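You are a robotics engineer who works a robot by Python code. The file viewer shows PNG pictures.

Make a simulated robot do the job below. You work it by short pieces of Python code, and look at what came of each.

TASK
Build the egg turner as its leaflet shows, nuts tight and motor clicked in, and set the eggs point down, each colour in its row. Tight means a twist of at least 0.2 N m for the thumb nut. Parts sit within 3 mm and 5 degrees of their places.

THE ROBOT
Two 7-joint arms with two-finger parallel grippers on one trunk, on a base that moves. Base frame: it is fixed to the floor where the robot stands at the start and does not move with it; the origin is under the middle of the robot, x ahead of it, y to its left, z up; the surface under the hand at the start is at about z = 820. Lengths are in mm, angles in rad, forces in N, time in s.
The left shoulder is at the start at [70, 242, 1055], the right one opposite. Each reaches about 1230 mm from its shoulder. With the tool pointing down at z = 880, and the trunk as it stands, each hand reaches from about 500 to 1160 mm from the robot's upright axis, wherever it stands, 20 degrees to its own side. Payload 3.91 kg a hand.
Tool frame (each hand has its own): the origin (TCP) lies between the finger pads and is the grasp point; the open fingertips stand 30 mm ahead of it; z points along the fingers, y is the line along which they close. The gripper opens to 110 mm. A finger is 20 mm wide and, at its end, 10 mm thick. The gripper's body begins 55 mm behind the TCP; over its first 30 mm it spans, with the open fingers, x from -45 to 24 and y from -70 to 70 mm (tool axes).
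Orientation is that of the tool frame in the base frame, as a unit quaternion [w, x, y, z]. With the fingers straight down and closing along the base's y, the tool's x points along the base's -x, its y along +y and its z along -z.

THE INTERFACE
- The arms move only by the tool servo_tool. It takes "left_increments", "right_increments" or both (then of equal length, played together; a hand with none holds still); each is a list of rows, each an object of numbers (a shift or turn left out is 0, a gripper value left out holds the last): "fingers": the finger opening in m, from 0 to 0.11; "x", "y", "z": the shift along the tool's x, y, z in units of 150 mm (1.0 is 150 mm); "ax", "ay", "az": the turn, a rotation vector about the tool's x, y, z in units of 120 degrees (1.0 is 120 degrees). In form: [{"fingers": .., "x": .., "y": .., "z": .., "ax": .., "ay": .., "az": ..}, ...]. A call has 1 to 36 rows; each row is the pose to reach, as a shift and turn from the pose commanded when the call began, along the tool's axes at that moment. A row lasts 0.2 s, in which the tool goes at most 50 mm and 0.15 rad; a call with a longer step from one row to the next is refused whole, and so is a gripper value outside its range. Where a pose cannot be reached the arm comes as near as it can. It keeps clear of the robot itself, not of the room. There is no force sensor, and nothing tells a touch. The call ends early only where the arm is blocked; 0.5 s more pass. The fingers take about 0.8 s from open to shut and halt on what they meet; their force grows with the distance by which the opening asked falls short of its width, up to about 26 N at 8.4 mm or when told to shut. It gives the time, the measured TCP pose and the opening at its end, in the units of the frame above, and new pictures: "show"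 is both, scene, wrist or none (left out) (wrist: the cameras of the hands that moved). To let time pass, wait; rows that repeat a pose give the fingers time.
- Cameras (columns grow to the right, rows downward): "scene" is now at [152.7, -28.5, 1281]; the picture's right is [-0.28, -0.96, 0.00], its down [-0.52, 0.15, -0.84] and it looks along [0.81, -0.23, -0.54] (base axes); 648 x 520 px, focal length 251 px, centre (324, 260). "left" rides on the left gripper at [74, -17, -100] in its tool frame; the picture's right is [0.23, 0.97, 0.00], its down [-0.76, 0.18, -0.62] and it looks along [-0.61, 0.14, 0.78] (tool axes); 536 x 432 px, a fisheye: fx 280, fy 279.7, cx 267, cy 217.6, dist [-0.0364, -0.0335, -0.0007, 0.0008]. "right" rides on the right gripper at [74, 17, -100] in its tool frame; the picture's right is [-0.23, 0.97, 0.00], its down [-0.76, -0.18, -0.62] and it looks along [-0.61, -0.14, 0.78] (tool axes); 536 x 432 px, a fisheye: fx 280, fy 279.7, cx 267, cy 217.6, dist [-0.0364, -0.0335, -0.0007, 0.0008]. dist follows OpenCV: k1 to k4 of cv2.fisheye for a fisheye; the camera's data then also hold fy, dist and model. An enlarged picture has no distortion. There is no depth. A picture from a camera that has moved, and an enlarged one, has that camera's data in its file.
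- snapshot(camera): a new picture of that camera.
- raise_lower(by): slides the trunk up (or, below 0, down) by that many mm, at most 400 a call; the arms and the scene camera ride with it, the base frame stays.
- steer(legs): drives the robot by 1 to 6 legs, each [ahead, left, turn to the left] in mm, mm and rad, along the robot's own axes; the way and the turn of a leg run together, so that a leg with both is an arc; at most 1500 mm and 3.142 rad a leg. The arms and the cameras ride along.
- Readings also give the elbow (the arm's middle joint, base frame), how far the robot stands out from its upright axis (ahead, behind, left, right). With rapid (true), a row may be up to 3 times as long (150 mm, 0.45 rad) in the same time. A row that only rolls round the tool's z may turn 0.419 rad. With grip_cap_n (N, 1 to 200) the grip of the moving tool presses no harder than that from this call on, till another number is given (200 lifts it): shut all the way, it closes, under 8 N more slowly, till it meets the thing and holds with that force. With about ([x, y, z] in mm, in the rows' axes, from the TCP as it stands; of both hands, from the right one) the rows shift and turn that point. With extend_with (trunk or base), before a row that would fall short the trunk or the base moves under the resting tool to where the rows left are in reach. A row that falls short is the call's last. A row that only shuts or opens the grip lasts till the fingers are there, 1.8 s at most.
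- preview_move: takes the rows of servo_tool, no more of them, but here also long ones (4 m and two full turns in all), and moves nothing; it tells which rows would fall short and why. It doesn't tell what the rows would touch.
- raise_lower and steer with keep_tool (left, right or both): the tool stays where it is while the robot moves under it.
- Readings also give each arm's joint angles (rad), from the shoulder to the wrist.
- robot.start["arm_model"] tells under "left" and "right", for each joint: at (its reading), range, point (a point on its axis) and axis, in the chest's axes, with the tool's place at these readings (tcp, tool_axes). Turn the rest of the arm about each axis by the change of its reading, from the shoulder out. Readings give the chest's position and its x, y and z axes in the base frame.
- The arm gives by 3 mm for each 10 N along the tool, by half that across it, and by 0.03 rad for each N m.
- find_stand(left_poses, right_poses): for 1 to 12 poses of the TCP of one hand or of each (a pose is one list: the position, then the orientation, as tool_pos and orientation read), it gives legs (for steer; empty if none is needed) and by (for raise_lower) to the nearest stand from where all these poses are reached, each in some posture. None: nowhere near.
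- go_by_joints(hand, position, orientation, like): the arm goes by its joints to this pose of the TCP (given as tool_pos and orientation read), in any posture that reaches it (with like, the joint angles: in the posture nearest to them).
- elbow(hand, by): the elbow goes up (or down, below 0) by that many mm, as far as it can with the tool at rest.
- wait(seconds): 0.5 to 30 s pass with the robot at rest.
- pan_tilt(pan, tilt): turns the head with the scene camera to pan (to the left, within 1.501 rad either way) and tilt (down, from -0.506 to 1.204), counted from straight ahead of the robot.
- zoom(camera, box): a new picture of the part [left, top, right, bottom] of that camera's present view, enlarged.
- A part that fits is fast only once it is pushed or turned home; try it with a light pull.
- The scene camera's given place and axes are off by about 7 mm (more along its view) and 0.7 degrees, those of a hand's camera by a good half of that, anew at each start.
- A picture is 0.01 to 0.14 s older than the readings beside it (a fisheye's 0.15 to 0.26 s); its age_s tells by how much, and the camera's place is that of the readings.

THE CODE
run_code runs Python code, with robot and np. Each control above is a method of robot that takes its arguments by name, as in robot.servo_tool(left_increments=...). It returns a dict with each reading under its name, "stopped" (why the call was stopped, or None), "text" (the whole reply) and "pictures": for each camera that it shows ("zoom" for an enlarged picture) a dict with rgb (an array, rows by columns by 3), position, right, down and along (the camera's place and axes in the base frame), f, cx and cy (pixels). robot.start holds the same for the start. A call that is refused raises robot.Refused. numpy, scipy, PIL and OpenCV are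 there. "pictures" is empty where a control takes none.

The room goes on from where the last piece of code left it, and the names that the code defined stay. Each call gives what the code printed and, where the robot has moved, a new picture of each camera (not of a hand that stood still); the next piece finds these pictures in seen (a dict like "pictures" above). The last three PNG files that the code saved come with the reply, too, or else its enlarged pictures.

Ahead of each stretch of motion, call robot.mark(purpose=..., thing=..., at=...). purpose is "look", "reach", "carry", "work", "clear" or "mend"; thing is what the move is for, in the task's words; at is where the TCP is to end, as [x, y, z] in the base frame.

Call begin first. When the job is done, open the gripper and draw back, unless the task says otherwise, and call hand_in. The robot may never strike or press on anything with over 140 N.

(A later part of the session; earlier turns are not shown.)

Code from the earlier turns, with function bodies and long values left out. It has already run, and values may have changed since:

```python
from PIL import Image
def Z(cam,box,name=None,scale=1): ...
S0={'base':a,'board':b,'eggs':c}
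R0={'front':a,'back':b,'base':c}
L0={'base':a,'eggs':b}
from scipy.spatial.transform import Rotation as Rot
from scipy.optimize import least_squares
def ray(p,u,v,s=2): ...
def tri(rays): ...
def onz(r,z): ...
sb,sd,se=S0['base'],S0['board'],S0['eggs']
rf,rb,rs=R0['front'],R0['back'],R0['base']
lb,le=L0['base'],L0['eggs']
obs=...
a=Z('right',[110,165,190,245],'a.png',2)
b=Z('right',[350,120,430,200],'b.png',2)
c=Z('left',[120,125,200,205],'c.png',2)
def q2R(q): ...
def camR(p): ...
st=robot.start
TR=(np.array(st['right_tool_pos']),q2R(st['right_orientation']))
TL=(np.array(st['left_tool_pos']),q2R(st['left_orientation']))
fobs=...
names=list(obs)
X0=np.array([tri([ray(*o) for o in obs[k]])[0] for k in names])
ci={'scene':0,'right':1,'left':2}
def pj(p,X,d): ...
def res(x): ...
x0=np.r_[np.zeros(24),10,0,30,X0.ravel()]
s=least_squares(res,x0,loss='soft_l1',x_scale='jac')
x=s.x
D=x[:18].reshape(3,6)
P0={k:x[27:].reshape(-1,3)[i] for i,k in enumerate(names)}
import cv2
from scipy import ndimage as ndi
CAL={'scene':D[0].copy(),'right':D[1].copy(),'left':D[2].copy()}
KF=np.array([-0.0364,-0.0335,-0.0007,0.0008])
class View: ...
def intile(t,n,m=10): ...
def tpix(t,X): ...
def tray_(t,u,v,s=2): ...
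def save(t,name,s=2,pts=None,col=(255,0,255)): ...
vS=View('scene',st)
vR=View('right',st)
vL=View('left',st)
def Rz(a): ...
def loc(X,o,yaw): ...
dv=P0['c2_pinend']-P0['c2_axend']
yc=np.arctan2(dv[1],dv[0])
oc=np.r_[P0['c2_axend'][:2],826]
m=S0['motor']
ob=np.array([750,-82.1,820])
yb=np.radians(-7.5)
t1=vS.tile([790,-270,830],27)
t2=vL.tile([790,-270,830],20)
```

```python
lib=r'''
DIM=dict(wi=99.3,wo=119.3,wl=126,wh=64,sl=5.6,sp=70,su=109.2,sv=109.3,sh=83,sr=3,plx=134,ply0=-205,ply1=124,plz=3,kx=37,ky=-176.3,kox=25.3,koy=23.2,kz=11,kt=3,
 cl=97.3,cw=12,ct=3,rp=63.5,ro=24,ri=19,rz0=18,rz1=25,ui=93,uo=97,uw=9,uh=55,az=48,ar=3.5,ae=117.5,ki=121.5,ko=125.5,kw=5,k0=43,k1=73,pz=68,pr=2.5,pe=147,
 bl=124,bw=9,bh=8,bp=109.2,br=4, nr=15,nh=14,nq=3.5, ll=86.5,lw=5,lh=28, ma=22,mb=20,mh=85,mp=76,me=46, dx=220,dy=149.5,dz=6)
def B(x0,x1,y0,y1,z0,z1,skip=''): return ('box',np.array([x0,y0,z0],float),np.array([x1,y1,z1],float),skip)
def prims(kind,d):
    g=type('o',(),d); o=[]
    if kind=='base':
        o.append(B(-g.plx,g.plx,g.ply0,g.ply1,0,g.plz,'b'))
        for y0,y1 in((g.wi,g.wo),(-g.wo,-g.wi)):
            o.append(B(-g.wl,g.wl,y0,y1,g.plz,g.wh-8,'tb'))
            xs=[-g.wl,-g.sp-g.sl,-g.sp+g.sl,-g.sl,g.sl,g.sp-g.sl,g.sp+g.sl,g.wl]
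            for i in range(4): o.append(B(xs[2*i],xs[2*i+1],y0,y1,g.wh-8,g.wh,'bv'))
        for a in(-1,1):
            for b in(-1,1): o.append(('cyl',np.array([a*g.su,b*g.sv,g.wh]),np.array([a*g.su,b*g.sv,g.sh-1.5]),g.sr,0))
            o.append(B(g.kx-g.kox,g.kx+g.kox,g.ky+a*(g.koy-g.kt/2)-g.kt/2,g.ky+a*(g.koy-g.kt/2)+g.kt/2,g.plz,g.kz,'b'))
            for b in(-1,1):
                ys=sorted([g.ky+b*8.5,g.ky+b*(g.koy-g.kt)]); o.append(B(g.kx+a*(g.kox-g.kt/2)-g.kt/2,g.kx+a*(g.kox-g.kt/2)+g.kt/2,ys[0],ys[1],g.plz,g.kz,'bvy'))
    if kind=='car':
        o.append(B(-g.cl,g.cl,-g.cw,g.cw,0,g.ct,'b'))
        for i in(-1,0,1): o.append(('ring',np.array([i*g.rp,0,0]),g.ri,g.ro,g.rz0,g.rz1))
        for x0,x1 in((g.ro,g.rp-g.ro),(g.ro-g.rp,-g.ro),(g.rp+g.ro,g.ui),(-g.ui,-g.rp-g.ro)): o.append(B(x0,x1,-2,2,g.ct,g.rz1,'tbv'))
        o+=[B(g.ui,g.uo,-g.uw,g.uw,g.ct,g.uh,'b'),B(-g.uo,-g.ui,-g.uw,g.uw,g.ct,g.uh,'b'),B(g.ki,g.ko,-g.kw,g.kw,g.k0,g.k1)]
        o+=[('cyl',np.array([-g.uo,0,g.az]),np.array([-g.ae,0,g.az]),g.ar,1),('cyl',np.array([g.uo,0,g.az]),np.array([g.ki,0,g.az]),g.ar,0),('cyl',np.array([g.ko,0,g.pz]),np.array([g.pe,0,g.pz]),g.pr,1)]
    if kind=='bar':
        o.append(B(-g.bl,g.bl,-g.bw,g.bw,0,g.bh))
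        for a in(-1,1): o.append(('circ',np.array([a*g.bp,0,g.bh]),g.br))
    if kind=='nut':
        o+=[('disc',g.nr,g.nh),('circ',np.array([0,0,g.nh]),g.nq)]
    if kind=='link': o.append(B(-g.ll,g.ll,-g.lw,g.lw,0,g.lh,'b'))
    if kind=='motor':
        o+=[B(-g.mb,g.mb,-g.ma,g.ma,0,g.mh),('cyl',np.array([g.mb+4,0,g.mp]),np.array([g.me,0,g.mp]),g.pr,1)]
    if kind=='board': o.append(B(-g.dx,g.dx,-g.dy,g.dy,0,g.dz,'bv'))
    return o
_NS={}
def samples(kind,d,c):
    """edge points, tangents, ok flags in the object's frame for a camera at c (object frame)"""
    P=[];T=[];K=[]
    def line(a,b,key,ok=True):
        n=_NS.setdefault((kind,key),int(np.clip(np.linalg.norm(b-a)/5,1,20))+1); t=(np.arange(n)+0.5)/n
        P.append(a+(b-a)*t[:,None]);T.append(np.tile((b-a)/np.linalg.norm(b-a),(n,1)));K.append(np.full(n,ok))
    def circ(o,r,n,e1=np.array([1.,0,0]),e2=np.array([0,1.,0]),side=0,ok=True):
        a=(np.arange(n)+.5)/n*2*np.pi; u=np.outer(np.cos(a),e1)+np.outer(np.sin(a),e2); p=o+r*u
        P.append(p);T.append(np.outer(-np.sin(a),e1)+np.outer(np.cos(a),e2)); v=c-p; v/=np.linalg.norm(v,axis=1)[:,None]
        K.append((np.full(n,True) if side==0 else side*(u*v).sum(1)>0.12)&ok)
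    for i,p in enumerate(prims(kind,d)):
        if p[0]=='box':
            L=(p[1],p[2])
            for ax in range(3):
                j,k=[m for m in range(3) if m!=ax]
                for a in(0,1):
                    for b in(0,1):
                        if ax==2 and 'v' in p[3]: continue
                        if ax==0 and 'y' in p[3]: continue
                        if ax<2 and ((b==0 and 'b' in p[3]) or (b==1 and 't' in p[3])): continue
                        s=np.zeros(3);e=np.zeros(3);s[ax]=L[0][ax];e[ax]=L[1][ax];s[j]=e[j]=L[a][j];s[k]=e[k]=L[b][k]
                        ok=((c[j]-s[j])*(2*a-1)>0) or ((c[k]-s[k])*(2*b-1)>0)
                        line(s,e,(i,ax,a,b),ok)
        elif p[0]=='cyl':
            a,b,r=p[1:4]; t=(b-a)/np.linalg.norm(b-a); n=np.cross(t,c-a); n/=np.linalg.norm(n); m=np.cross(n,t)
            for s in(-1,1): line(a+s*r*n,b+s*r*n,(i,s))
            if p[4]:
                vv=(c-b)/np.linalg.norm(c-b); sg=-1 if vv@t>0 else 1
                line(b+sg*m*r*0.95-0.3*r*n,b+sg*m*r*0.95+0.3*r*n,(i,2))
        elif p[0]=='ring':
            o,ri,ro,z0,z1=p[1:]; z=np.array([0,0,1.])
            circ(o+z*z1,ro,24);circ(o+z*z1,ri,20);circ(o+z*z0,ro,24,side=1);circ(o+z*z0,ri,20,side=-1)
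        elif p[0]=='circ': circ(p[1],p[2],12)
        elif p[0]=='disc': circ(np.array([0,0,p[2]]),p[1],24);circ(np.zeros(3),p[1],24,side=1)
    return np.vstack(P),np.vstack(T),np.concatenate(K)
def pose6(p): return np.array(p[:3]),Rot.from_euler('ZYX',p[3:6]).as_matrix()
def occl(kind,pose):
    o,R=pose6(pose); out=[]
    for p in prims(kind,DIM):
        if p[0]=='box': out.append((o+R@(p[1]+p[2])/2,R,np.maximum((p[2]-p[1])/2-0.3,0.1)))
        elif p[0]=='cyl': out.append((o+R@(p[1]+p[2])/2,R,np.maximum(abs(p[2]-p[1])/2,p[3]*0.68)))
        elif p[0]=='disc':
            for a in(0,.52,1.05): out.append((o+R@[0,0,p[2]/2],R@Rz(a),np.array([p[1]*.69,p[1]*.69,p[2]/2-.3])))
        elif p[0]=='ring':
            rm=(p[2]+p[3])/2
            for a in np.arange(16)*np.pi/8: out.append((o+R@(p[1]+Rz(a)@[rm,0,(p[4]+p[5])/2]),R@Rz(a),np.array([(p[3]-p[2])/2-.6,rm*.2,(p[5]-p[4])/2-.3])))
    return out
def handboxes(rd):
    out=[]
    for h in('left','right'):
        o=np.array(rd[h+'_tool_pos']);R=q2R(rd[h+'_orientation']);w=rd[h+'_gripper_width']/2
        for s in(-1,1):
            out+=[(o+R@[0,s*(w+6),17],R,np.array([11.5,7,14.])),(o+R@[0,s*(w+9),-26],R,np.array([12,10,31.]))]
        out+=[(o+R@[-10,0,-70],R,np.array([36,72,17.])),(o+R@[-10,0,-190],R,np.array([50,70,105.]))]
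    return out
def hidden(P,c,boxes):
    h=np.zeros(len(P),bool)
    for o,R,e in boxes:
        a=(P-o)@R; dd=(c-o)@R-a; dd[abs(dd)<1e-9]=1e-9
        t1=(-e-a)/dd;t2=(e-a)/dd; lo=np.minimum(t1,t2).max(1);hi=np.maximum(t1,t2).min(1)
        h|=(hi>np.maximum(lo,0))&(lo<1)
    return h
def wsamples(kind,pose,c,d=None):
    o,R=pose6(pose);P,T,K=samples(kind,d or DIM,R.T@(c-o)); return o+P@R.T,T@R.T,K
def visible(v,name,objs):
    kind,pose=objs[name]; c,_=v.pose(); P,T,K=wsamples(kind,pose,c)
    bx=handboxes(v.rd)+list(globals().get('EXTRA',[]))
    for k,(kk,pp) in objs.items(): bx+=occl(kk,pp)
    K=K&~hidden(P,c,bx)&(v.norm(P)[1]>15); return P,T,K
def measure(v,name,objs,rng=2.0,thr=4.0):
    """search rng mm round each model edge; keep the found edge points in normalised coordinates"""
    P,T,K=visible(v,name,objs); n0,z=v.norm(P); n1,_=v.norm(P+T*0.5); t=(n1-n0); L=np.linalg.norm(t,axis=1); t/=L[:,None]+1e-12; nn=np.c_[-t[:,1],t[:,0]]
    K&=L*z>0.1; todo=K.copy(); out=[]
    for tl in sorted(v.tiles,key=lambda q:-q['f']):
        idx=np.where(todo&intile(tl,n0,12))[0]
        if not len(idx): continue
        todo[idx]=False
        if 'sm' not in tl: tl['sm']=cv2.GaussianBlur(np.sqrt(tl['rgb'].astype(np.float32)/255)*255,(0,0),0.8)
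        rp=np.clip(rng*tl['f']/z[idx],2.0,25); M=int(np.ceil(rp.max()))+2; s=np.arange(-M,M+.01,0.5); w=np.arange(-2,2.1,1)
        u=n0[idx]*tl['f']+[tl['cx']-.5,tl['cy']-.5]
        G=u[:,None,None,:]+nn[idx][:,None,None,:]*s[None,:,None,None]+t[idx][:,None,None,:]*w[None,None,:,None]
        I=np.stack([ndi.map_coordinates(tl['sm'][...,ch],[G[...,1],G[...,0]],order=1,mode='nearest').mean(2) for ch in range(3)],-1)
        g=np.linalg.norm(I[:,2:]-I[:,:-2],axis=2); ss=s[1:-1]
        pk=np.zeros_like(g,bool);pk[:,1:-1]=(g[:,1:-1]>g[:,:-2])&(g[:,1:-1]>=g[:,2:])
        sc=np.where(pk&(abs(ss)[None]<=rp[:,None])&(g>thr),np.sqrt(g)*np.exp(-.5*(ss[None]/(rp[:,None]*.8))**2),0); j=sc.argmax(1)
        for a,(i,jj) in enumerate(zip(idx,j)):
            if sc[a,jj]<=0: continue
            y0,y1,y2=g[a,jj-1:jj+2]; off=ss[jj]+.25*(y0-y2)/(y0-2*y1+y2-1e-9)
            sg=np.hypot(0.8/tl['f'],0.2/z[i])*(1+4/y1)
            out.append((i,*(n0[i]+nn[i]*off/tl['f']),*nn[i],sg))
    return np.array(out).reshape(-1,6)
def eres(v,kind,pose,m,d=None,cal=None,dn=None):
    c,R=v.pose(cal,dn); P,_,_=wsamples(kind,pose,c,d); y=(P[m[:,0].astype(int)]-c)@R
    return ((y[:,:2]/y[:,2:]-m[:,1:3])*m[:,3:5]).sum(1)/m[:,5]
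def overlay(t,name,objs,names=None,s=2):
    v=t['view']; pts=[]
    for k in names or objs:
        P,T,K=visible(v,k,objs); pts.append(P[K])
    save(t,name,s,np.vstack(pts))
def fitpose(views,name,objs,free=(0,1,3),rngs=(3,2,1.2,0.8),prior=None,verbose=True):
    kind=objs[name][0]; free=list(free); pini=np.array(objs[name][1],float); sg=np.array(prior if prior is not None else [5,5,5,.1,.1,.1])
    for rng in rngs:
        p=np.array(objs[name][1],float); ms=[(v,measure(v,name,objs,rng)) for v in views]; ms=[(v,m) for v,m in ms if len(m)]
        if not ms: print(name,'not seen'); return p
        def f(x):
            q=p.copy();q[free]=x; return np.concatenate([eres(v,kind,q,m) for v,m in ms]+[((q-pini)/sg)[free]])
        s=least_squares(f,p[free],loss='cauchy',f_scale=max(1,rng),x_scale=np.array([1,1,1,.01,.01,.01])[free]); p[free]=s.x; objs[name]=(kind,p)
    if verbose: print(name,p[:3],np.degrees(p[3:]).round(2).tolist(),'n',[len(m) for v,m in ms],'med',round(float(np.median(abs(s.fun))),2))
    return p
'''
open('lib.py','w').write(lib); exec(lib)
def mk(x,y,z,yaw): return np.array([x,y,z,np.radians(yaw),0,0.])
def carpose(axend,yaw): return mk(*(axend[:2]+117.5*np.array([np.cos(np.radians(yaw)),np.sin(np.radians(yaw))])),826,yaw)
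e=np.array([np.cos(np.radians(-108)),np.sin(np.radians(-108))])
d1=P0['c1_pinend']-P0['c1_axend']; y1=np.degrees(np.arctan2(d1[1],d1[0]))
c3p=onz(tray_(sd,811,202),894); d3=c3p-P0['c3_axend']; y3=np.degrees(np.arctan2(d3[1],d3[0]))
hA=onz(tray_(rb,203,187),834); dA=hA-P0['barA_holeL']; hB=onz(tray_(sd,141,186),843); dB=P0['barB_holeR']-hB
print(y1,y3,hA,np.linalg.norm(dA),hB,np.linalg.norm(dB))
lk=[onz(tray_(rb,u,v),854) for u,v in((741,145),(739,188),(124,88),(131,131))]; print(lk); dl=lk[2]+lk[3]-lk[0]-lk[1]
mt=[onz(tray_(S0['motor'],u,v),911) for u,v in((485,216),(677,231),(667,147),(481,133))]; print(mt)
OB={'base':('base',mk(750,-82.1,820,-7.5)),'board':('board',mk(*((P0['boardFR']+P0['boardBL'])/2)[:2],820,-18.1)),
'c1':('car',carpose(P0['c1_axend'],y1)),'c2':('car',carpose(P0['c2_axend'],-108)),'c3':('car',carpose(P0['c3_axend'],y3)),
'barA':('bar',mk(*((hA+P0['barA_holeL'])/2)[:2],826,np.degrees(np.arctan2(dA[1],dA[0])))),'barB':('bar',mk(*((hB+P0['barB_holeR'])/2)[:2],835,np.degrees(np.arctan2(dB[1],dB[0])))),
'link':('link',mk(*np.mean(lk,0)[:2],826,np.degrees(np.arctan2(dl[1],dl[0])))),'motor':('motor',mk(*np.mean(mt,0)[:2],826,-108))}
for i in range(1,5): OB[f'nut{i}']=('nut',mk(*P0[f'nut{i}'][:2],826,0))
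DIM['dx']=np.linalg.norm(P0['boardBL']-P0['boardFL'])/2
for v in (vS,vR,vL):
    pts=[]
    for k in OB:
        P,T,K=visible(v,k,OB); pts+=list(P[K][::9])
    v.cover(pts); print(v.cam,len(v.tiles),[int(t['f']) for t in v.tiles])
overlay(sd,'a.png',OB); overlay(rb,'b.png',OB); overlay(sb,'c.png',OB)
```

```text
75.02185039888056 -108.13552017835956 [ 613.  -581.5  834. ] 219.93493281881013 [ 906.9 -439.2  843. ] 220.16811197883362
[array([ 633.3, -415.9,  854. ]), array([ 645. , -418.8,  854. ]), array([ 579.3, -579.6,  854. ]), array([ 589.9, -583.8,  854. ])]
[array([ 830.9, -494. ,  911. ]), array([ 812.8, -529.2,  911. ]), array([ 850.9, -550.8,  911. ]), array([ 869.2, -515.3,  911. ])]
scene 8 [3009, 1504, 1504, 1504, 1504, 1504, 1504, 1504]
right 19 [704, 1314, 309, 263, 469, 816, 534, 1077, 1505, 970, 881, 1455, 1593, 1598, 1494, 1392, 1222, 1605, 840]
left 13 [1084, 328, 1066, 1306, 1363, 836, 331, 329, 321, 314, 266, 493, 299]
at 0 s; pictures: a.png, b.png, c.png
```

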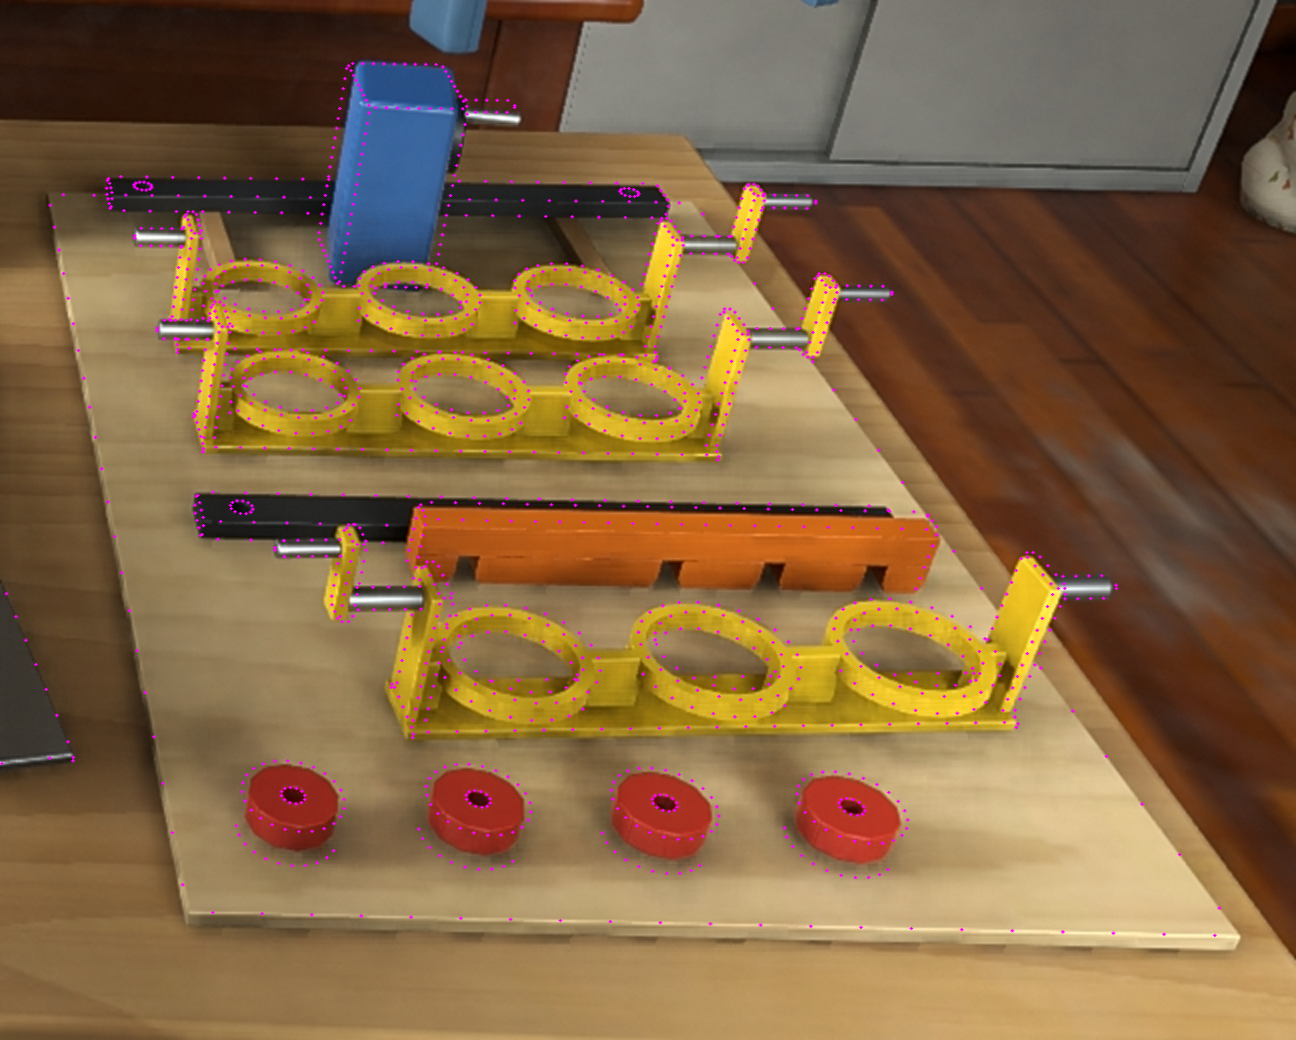

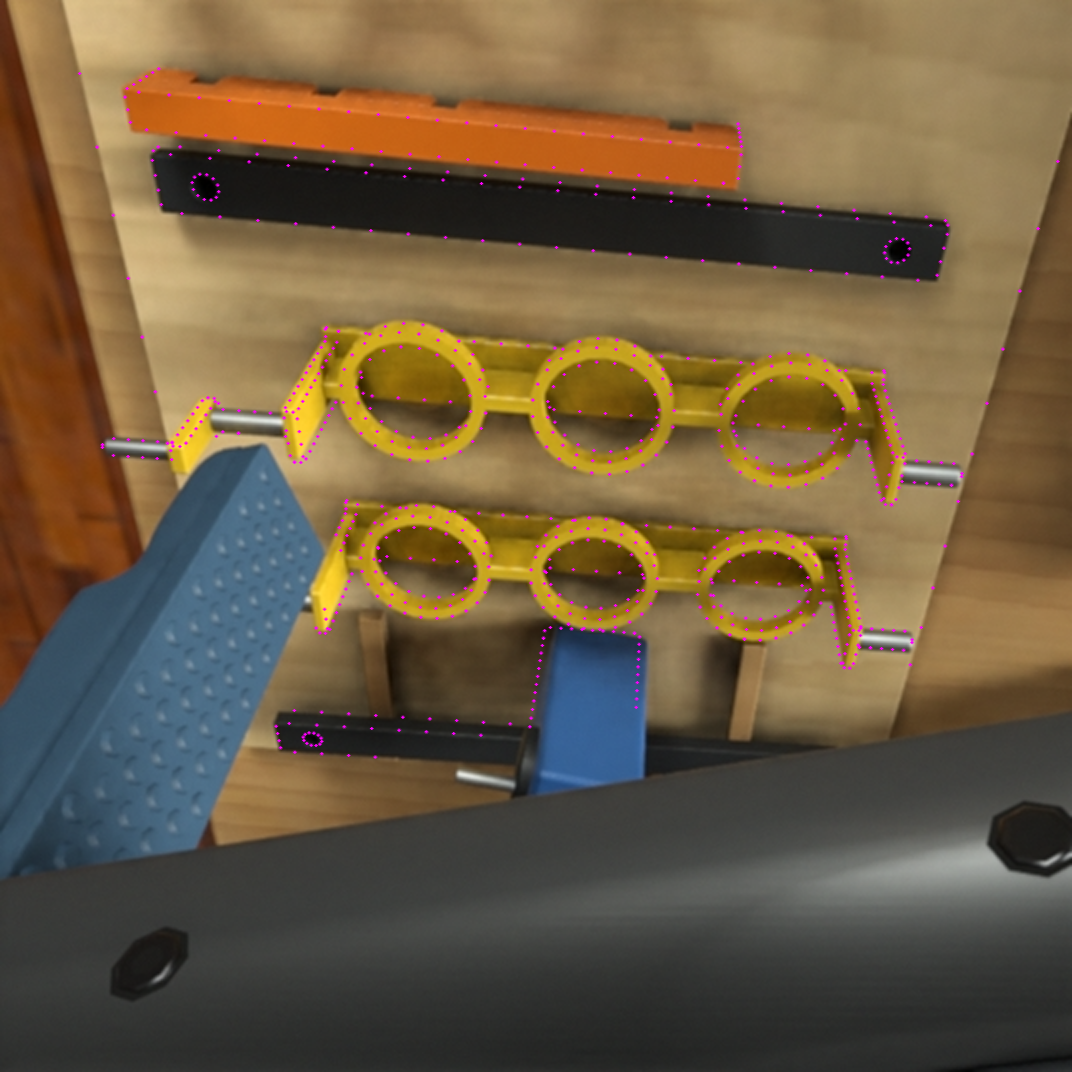

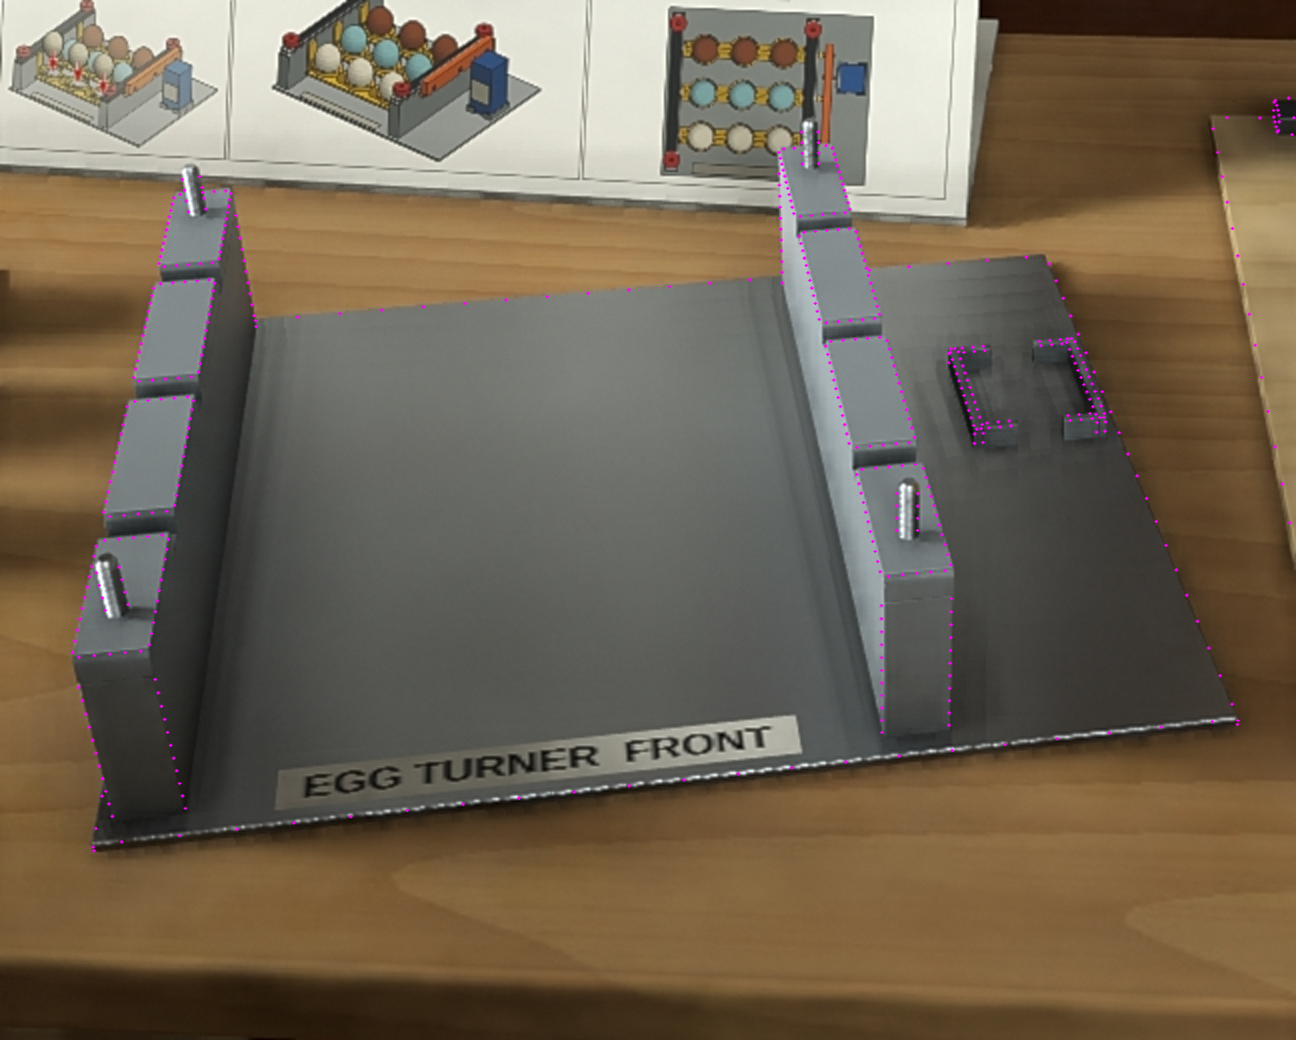

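```python
lib=lib.replace("o+=[('disc',g.nr,g.nh),","o+=[('disc',g.nr,g.nh,g.n0),").replace("circ(np.zeros(3),p[1],24,side=1)","circ(np.array([0,0,p[3]]),p[1],24,side=1)").replace("nr=15,nh=14,nq=3.5","nr=14,nh=14.2,n0=3,nq=3.2").replace("bp=109.2,br=4","bp=110,br=3.8").replace("dx=220","dx=222.4").replace("lw=5,","lw=5.8,").replace("mp=76,me=46","mp=76,me=46").replace("ma=22,mb=20,mh=85","ma=21,mb=19,mh=83")
lib+=r'''
KD={'base':'wi wo wl wh sl sp su sv sr plx ply0 ply1 kx ky kox koy kz'.split(),'car':'cl cw ct rp ro ri rz0 rz1 ui uo uw uh az ar ae ki ko kw k0 k1 pz pr pe'.split(),'bar':'bl bw bh bp br'.split(),'nut':'nr nh n0 nq'.split(),'link':'ll lw lh'.split(),'motor':'ma mb mh mp me'.split(),'board':'dx dy dz'.split()}
def BA(items,fobs,rngs=(2,1.2,.8),dims=True,iters=3):
    """items: (view, objs, [names]); objs dicts may be shared between views. Poses: x,y,yaw free; z common table height"""
    global DIM
    views=[]; [views.append(v) for v,_,_ in items if v not in views]
    keys=[]
    for v,o,ns in items:
        for n in ns:
            if (id(o),n) not in [k[0] for k in keys]: keys.append(((id(o),n),o,n))
    oi={k[0]:i for i,k in enumerate(keys)}; dn=sorted({x for k in keys for x in KD[k[1][k[2]][0]]}) if dims else []
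    iv=18; io=iv+6*len(views); idm=io+4*len(keys); ig=idm+len(dn); N=ig+4
    cams=['scene','right','left']; d0=dict(DIM)
    for rng in rngs:
        ms=[(v,o,n,measure(v,n,o,rng)) for v,o,ns in items for n in ns]; ms=[m for m in ms if len(m[3])>5]
        for it in range(iters):
            H=np.zeros((N,N));g=np.zeros(N); allr=[]
            def add(cols,J,r,w):
                H[np.ix_(cols,cols)]+=J.T@(J*w[:,None]); g[cols]+=J.T@(r*w)
            for v,o,n,m in ms:
                kind,p=o[n]; c,R=v.pose(); P,_,_=wsamples(kind,p,c); ii=m[:,0].astype(int); P=P[ii]
                def rr(P,c,R):
                    y=(P-c)@R; return ((y[:,:2]/y[:,2:]-m[:,1:3])*m[:,3:5]).sum(1)/m[:,5]
                r=rr(P,c,R); allr.append(r); J=[];cols=[]
                Jc=[]
                for k in range(6):
                    e=np.zeros(6);e[k]=1e-2 if k<3 else 1e-5; Jc.append((rr(P,*v.pose(CAL[v.cam]+e))-r)/e[k])
                J+=Jc+Jc; a=6*cams.index(v.cam); b=iv+6*views.index(v); cols+=list(range(a,a+6))+list(range(b,b+6))
                a=io+4*oi[(id(o),n)]
                for k in range(3):
                    e=np.zeros(3);e[k]=.01; J.append((rr(P+e,c,R)-r)/.01); cols.append(a+k)
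                J.append((rr((P-p[:3])@Rz(1e-4).T+p[:3],c,R)-r)/1e-4); cols.append(a+3)
                for k in (KD[kind] if dims else []):
                    dd=dict(DIM);dd[k]+=.01; J.append((rr(wsamples(kind,p,c,dd)[0][ii],c,R)-r)/.01); cols.append(idm+dn.index(k))
                add(cols,np.array(J).T,r,0.25/(1+(r/max(1,rng))**2))
            for h,sx,sy,t,u,vv in fobs:
                v=t['view']
                if v not in views: continue
                rd=v.rd; Rt=q2R(rd[h+'_orientation'])
                hv=[q for q in views if q.cam==h and q.rd is rd]
                def ff(cal,fg,dnh):
                    pl=np.array([sx*fg[0],sy*(rd[h+'_gripper_width']/2+fg[1]),fg[2]])
                    if hv:
                        q=hv[0]; Rm=MOUNT[h][1]; Rh=q.R0@Rot.from_rotvec(dnh[3:]).as_matrix()@Rm.T; P=q.p0+q.R0@dnh[:3]+Rh@(pl-MOUNT[h][0])
                    else: P=np.array(rd[h+'_tool_pos'])+Rt@pl
                    n,z=v.norm(P,cal,dnh if (hv and v is hv[0]) else None); return (n[0]-[(u/2-t['cx'])/t['f'],(vv/2-t['cy'])/t['f']])*z[0]/0.25
                dh=hv[0].dn if hv else np.zeros(6); r=ff(CAL[v.cam],FG,dh); J=[];cols=[]
                for k in range(6):
                    e=np.zeros(6);e[k]=1e-2 if k<3 else 1e-5; J.append((ff(CAL[v.cam]+e,FG,dh)-r)/e[k]); cols.append(6*cams.index(v.cam)+k)
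                    if hv: J.append((ff(CAL[v.cam],FG,dh+e)-r)/e[k]); cols.append(iv+6*views.index(hv[0])+k)
                for k in range(3):
                    e=np.zeros(3);e[k]=.01; J.append((ff(CAL[v.cam],FG+e,dh)-r)/.01); cols.append(ig+k)
                add(cols,np.array(J).T,r,1/(1+(r/2)**2))
            def prior(i,val,s): H[i,i]+=1/s**2; g[i]+=val/s**2
            for a,cn in enumerate(cams):
                for k in range(6): prior(6*a+k,CAL[cn][k],((6,.008) if a==0 else (2.5,.005))[k//3])
            for a,v in enumerate(views):
                for k in range(6): prior(iv+6*a+k,v.dn[k],VN[k//3])
            for k in range(3): prior(ig+k,FG[k]-[9.8,.8,30][k],.4)
            prior(ig+3,TZ[0]-820,2)
            for a,(k,o,n) in enumerate(keys):
                kind,p=o[n]
                for j,s in enumerate((20,20,20,.3)): prior(io+4*a+j,0,s)
                if n in ZOFF: add([io+4*a+2,ig+3],np.array([[1.,-1]]),np.array([p[2]-TZ[0]-ZOFF[n]]),np.array([100.]))
            for a,k in enumerate(dn): prior(idm+a,DIM[k]-d0[k],1.5)
            dx=-np.linalg.solve(H,g)
            for a,cn in enumerate(cams): CAL[cn]+=dx[6*a:6*a+6]
            for a,v in enumerate(views): v.dn+=dx[iv+6*a:iv+6*a+6]
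            for a,(k,o,n) in enumerate(keys): o[n][1][:4]+=dx[io+4*a:io+4*a+4]
            for a,k in enumerate(dn): DIM[k]+=dx[idm+a]
            FG[:]+=dx[ig:ig+3]; TZ[0]+=dx[ig+3]
        allr=np.concatenate(allr); print('rng',rng,'n',len(allr),'med',np.median(abs(allr)).round(2))
    for cn in cams: print(cn,CAL[cn][:3].round(2).tolist(),np.degrees(CAL[cn][3:]).round(3).tolist())
    print('FG',FG.round(2).tolist(),'table',round(TZ[0],2))
    return np.linalg.inv(H)
def show(objs,names=None):
    for k in names or objs: print(k,objs[k][1][:3].round(2).tolist(),np.degrees(objs[k][1][3:]).round(2).tolist())
'''
exec(lib)
Ml=(TL[1].T@(lb['position']-TL[0]),TL[1].T@camR(lb)); 
MOUNT={'left':Ml,'right':(Ml[0]*[1,-1,1],np.diag([1,-1,1])@Ml[1]@np.diag([-1,1,1]))}
FG=np.array([9.7,.9,30.]); TZ=[820.]; VN=(0.5,0.001)
ZOFF={'base':0,'board':0,'c1':6,'c2':6,'c3':6,'barA':6,'link':6,'motor':6,'nut1':6,'nut2':6,'nut3':6,'nut4':6}
vS.tiles+= [sb,sd]
import time; t0=time.time()
fitpose([vS,vR,vL],'motor',OB,rngs=(5,4,3,2))
items=[(v,OB,list(OB)) for v in (vS,vR,vL)]
C=BA(items,fobs); print(time.time()-t0)
show(OB); print({k:round(x,1) for k,x in DIM.items()}); print([v.dn.round(4).tolist() for v in (vS,vR,vL)])
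t=vS.tile(OB['nut2'][1][:3]+[0,15,5],30); overlay(t,'a.png',OB); overlay(S0['motor'],'b.png',OB)
```

```text
motor [ 839.3 -521.5  826. ] [-116.86, 0.0, 0.0] n [94, 42, 55] med 0.75
rng 2 n 4700 med 0.5
rng 1.2 n 4663 med 0.28
rng 0.8 n 4647 med 0.26
scene [2.27, 0.45, -10.18] [-0.118, 0.217, 0.166]
right [1.8, 3.18, 1.97] [0.092, -0.398, -0.151]
left [-2.91, 0.88, 0.08] [-0.118, 0.188, 0.074]
FG [9.69, 0.87, 30.07] table 820.54
16.00595235824585
base [751.57, -83.28, 820.54] [-7.52, 0.0, 0.0]
board [683.4, -484.39, 820.54] [-18.13, 0.0, 0.0]
c1 [551.44, -469.95, 826.56] [75.0, 0.0, 0.0]
c2 [709.96, -480.61, 826.53] [-108.12, 0.0, 0.0]
c3 [778.46, -503.05, 826.53] [-108.14, 0.0, 0.0]
barA [648.99, -478.94, 826.53] [-108.37, 0.0, 0.0]
barB [875.69, -547.5, 834.43] [-108.09, 0.0, 0.0]
link [612.75, -501.39, 826.55] [-108.6, 0.0, 0.0]
motor [839.91, -523.01, 826.57] [-118.32, 0.0, 0.0]
nut1 [540.4, -316.5, 826.54] [-0.02, 0.0, 0.0]
nut2 [523.21, -368.8, 826.54] [1.41, 0.0, 0.0]
nut3 [506.09, -421.17, 826.54] [0.18, 0.0, 0.0]
nut4 [488.97, -473.49, 826.55] [0.61, 0.0, 0.0]
{'wi': np.float64(99.7), 'wo': np.float64(119.5), 'wl': np.float64(127.5), 'wh': np.float64(64.2), 'sl': np.float64(6.0), 'sp': np.float64(70.1), 'su': np.float64(109.9), 'sv': np.float64(109.7), 'sh': 83, 'sr': np.float64(2.7), 'plx': np.float64(134.9), 'ply0': np.float64(-204.9), 'ply1': np.float64(125.0), 'plz': 3, 'kx': np.float64(36.6), 'ky': np.float64(-176.6), 'kox': np.float64(25.5), 'koy': np.float64(23.6), 'kz': np.float64(10.9), 'kt': 3, 'cl': np.float64(97.6), 'cw': np.float64(13.0), 'ct': np.float64(2.7), 'rp': np.float64(64.1), 'ro': np.float64(24.4), 'ri': np.float64(20.1), 'rz0': np.float64(16.7), 'rz1': np.float64(23.6), 'ui': np.float64(94.4), 'uo': np.float64(97.7), 'uw': np.float64(8.6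), 'uh': np.float64(53.7), 'az': np.float64(47.6), 'ar': np.float64(3.9), 'ae': np.float64(118.0), 'ki': np.float64(121.7), 'ko': np.float64(126.3), 'kw': np.float64(4.5), 'k0': np.float64(43.0), 'k1': np.float64(72.8), 'pz': np.float64(68.9), 'pr': np.float64(2.0), 'pe': np.float64(145.9), 'bl': np.float64(124.9), 'bw': np.float64(8.9), 'bh': np.float64(7.2), 'bp': np.float64(110.1), 'br': np.float64(3.5), 'nr': np.float64(13.2), 'nh': np.float64(13.5), 'n0': np.float64(3.8), 'nq': np.float64(3.2), 'll': np.float64(86.5), 'lw': np.float64(5.6), 'lh': np.float64(29.0), 'ma': np.float64(20.8), 'mb': np.float64(19.7), 'mh': np.float64(84.6), 'mp': np.float64(76.4), 'me': np.float64(46.8), 'dx': np.float64(223.1), 'dy': np.float64(150.0), 'dz': np.float64(5.0)}
[[-0.5587, 0.6503, -0.0483, -0.0017, -0.0016, 0.0006], [0.3622, -0.509, 0.4523, 0.0004, -0.0001, -0.0003], [-0.3924, 0.3774, -0.4687, -0.0001, -0.0003, -0.0003]]
at 0 s; pictures: a.png, b.png
```

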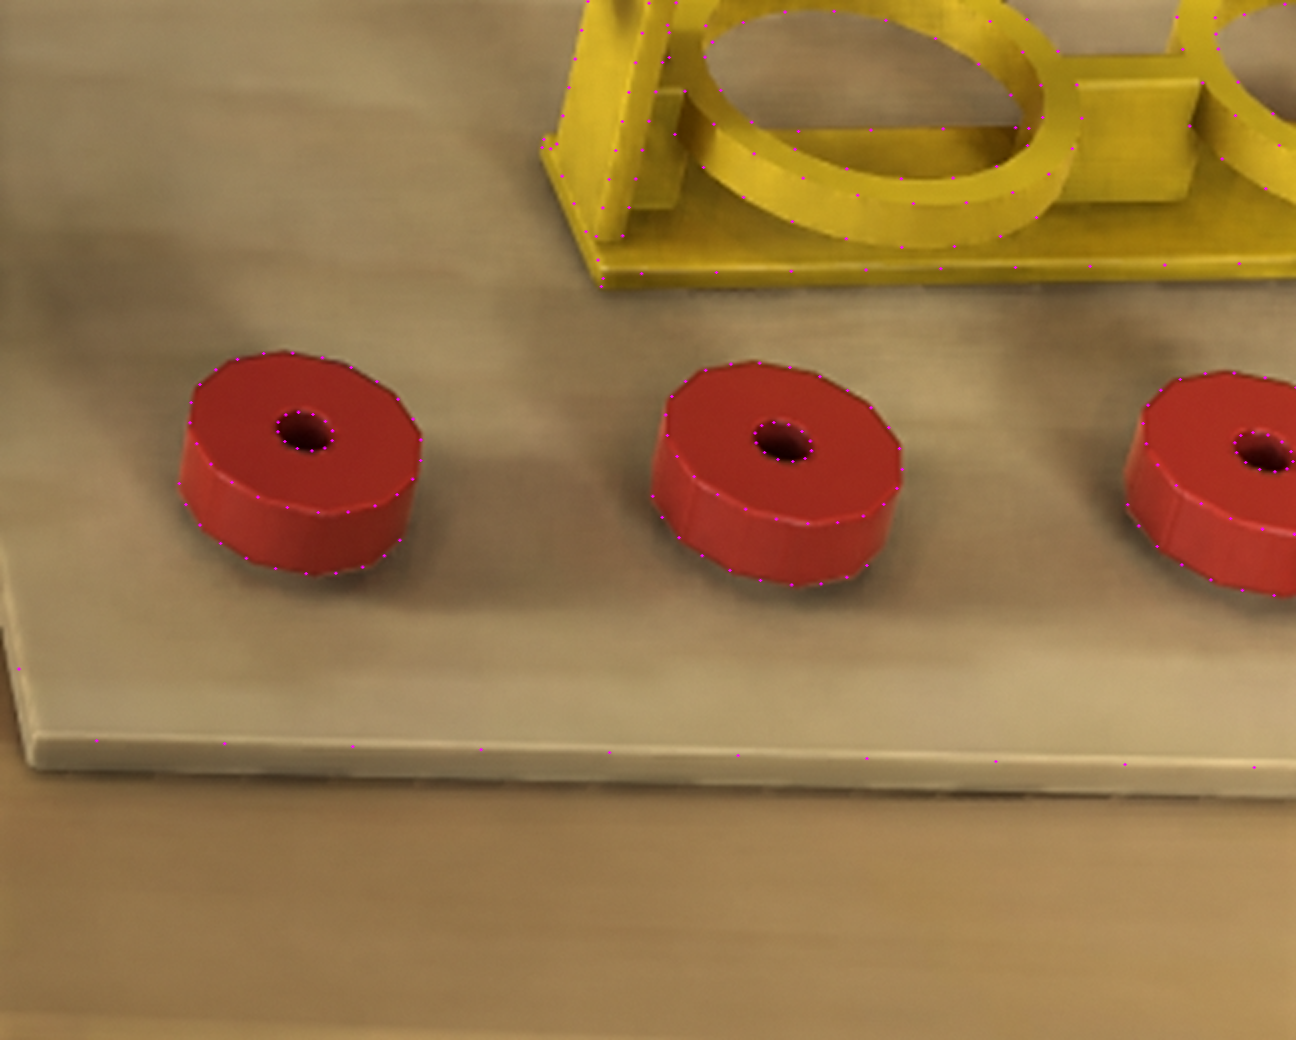

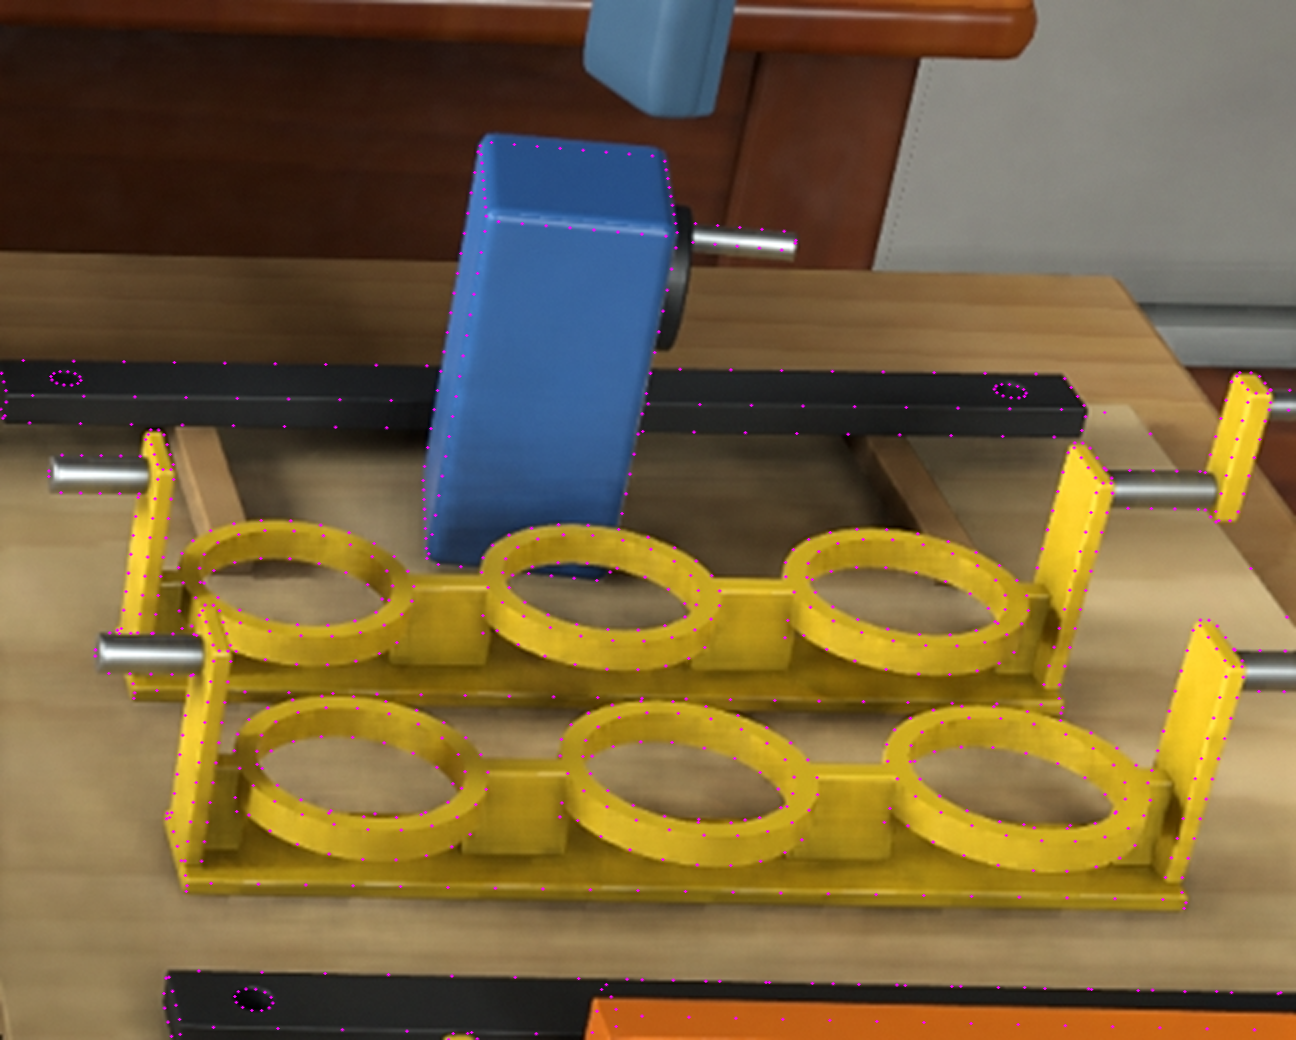

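```python
mot=r'''
RDOWN=np.diag([-1.,1,-1])
def RH(psi): return Rz(np.radians(psi))@RDOWN
def yawof(R): return np.degrees(np.arctan2(-R[0,1],R[1,1]))
def plan(h,wps,v=42,w=8.2,acc=14,vend=None,blend=25,start=None):
    """wps: dicts p, psi, g (mm), v (mm a row on the leg to it), b (corner blend). Gives absolute rows."""
    c=start or CMD[h]; Q=[np.r_[c['p'],c['psi'],c['g']]]; V=[];BL=[]
    for k in wps:
        q=Q[-1].copy()
        if 'p' in k: q[:3]=k['p']
        if 'dz' in k: q[2]+=k['dz']
        if 'psi' in k: q[3]=k['psi']
        if 'g' in k: q[4]=k['g']
        Q.append(q);V.append(k.get('v',v));BL.append(k.get('b',blend))
    def ln(a,b): return max(np.linalg.norm(b[:3]-a[:3]),abs(b[3]-a[3])*v/w,abs(b[4]-a[4])*0.3,1e-6)
    pts=[Q[0]];vs=[V[0]]
    def seg(f,L,va,vb):
        n=max(2,int(L*2))
        for t in np.arange(1,n+1)/n: pts.append(f(t));vs.append(va+(vb-va)*t)
    cur=Q[0]
    for i in range(1,len(Q)):
        if i<len(Q)-1:
            l0,l1=ln(Q[i-1],Q[i]),ln(Q[i],Q[i+1]); b=min(BL[i-1],l0*.5,l1*.5); a=Q[i]+(Q[i-1]-Q[i])*b/l0; e=Q[i]+(Q[i+1]-Q[i])*b/l1
            seg(lambda t:cur+(a-cur)*t,ln(cur,a),V[i-1],V[i-1]); seg(lambda t:(1-t)**2*a+2*t*(1-t)*Q[i]+t*t*e,2*b,V[i-1],V[i]); cur=e
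        else: seg(lambda t:cur+(Q[i]-cur)*t,ln(cur,Q[i]),V[i-1],V[i-1])
    pts=np.array(pts);vs=np.array(vs,float); ds=np.array([ln(a,b) for a,b in zip(pts[:-1],pts[1:])]); vs[0]=min(vs[0],2);vs[-1]=min(vs[-1],vend or 1.5)
    for i in range(len(ds)): vs[i+1]=min(vs[i+1],np.sqrt(vs[i]**2+2*acc*ds[i]))
    for i in range(len(ds)-1,-1,-1): vs[i]=min(vs[i],np.sqrt(vs[i+1]**2+2*acc*ds[i]))
    t=np.r_[0,np.cumsum(2*ds/(vs[1:]+vs[:-1]))]; n=max(1,int(np.ceil(t[-1]))); tt=np.arange(1,n+1)/n*t[-1]
    return np.array([np.interp(tt,t,pts[:,j]) for j in range(5)]).T
def torows(h,A,c=None):
    c=c or CMD[h]; R=RH(c['psi']); out=[]
    for q in A:
        d=R.T@(q[:3]-c['p'])/150; rv=Rot.from_matrix(R.T@RH(q[3])).as_rotvec()
        out.append(dict(x=d[0],y=d[1],z=d[2],ax=0.,ay=0.,az=-(q[3]-c['psi'])/120,fingers=float(np.clip(q[4]/1000,0,.11))))
    return [{k:float(x) for k,x in r.items()} for r in out]
LOG=[]
def report(r,hs):
    for h in hs:
        R=q2R(r[h+'_orientation']); c=CMD[h]; e=Rot.from_matrix(R@RH(c['psi']).T).as_rotvec()
        print(f"t={r['time']:.1f} {h} pos",np.array(r[h+'_tool_pos']),'err',np.array(r[h+'_tool_pos'])-c['p'],'psi',round(c['psi'],1),'rot err deg',np.degrees(e).round(2).tolist(),'grip',r[h+'_gripper_width'],'q',np.round(r[h+'_joint angles'],2).tolist())
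    if r['stopped']: print('STOPPED',r['stopped'],r['text'])
def play(quiet=False,cap=None,**A):
    global RD
    n=max(len(a) for a in A.values()); A={h:np.vstack([a]+[a[-1:]]*(n-len(a))) for h,a in A.items()}
    k=int(np.ceil(n/36)); edges=np.round(np.linspace(0,n,k+1)).astype(int)
    for i0,i1 in zip(edges[:-1],edges[1:]):
        kw={h+'_increments':torows(h,a[i0:i1]) for h,a in A.items()}
        if cap: kw['grip_cap_n']=cap
        r=robot.servo_tool(**kw); RD=r
        for h,a in A.items(): q=a[i1-1]; CMD[h]=dict(p=q[:3].copy(),psi=q[3],g=q[4])
        LOG.append((r,{h:dict(CMD[h]) for h in CMD}))
        if r['stopped']: report(r,A); raise RuntimeError('stopped')
    if not quiet: report(r,A)
    return r
def go(h,wps,cap=None,quiet=False,**kw): return play(cap=cap,quiet=quiet,**{h:plan(h,wps,**kw)})
def grip(h,g,cap=None,quiet=False):
    c=CMD[h]; return play(cap=cap,quiet=quiet,**{h:np.array([np.r_[c['p'],c['psi'],g]])})
def prev(h,wps):
    r=robot.preview_move(**{h+'_increments':torows(h,np.array([np.r_[p,psi,CMD[h]['g']] for p,psi in wps]))}); return r
def W(name,l,objs=None):
    o,R=pose6((objs or OB)[name][1]); return o+R@np.array(l,float)
def yaw(name): return np.degrees(OB[name][1][3])
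def look(cam,names,objs=None,step=7):
    objs=objs or OB; v=View(cam,RD); pts=[]
    for k in names:
        P,T,K=visible(v,k,objs); pts+=list(P[K][::step])
    v.cover(pts); return v
def handpose(v):
    """tool pose that goes with a hand camera's view"""
    Rh=v.R0@Rot.from_rotvec(v.dn[3:]).as_matrix()@MOUNT[v.cam][1].T; return v.p0+v.R0@v.dn[:3]-Rh@MOUNT[v.cam][0],Rh
'''
open('mot.py','w').write(mot); exec(mot)
CMD={'left':dict(p=np.array(st['left_tool_pos'],float),psi=0.,g=110.),'right':dict(p=np.array([612.,-430.3,1077.5]),psi=0.,g=110.)}
RD=st
up=np.array([0,0,110.])
seq=[(W('c3',[32,0,40])+up,-18),(W('c3',[32,0,40]),-18),(W('c3',[32,0,40])+up,-18),(W('base',[70,-32,140]),-7.5),(W('base',[70,-32,52]),-7.5),(W('base',[70,-32,140]),-7.5),(W('c1',[32,0,140]),-15),(W('c1',[32,0,40]),-15),(W('c1',[32,0,150]),-15),(W('base',[-70,-32,150]),172.5),(W('base',[-70,-32,52]),172.5)]
r=prev('right',seq); print(r['text'])
```

```text
right hand would fall short: row 5, 6 (row 5: joint 1, 2 at its end (1 is at the shoulder); short by 77.0 mm and 0.0 rad; another posture of the arm reaches the last pose; with extend_with the robot looks for a place from which the rows are in reach)
at 0 s; pictures: scene
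```

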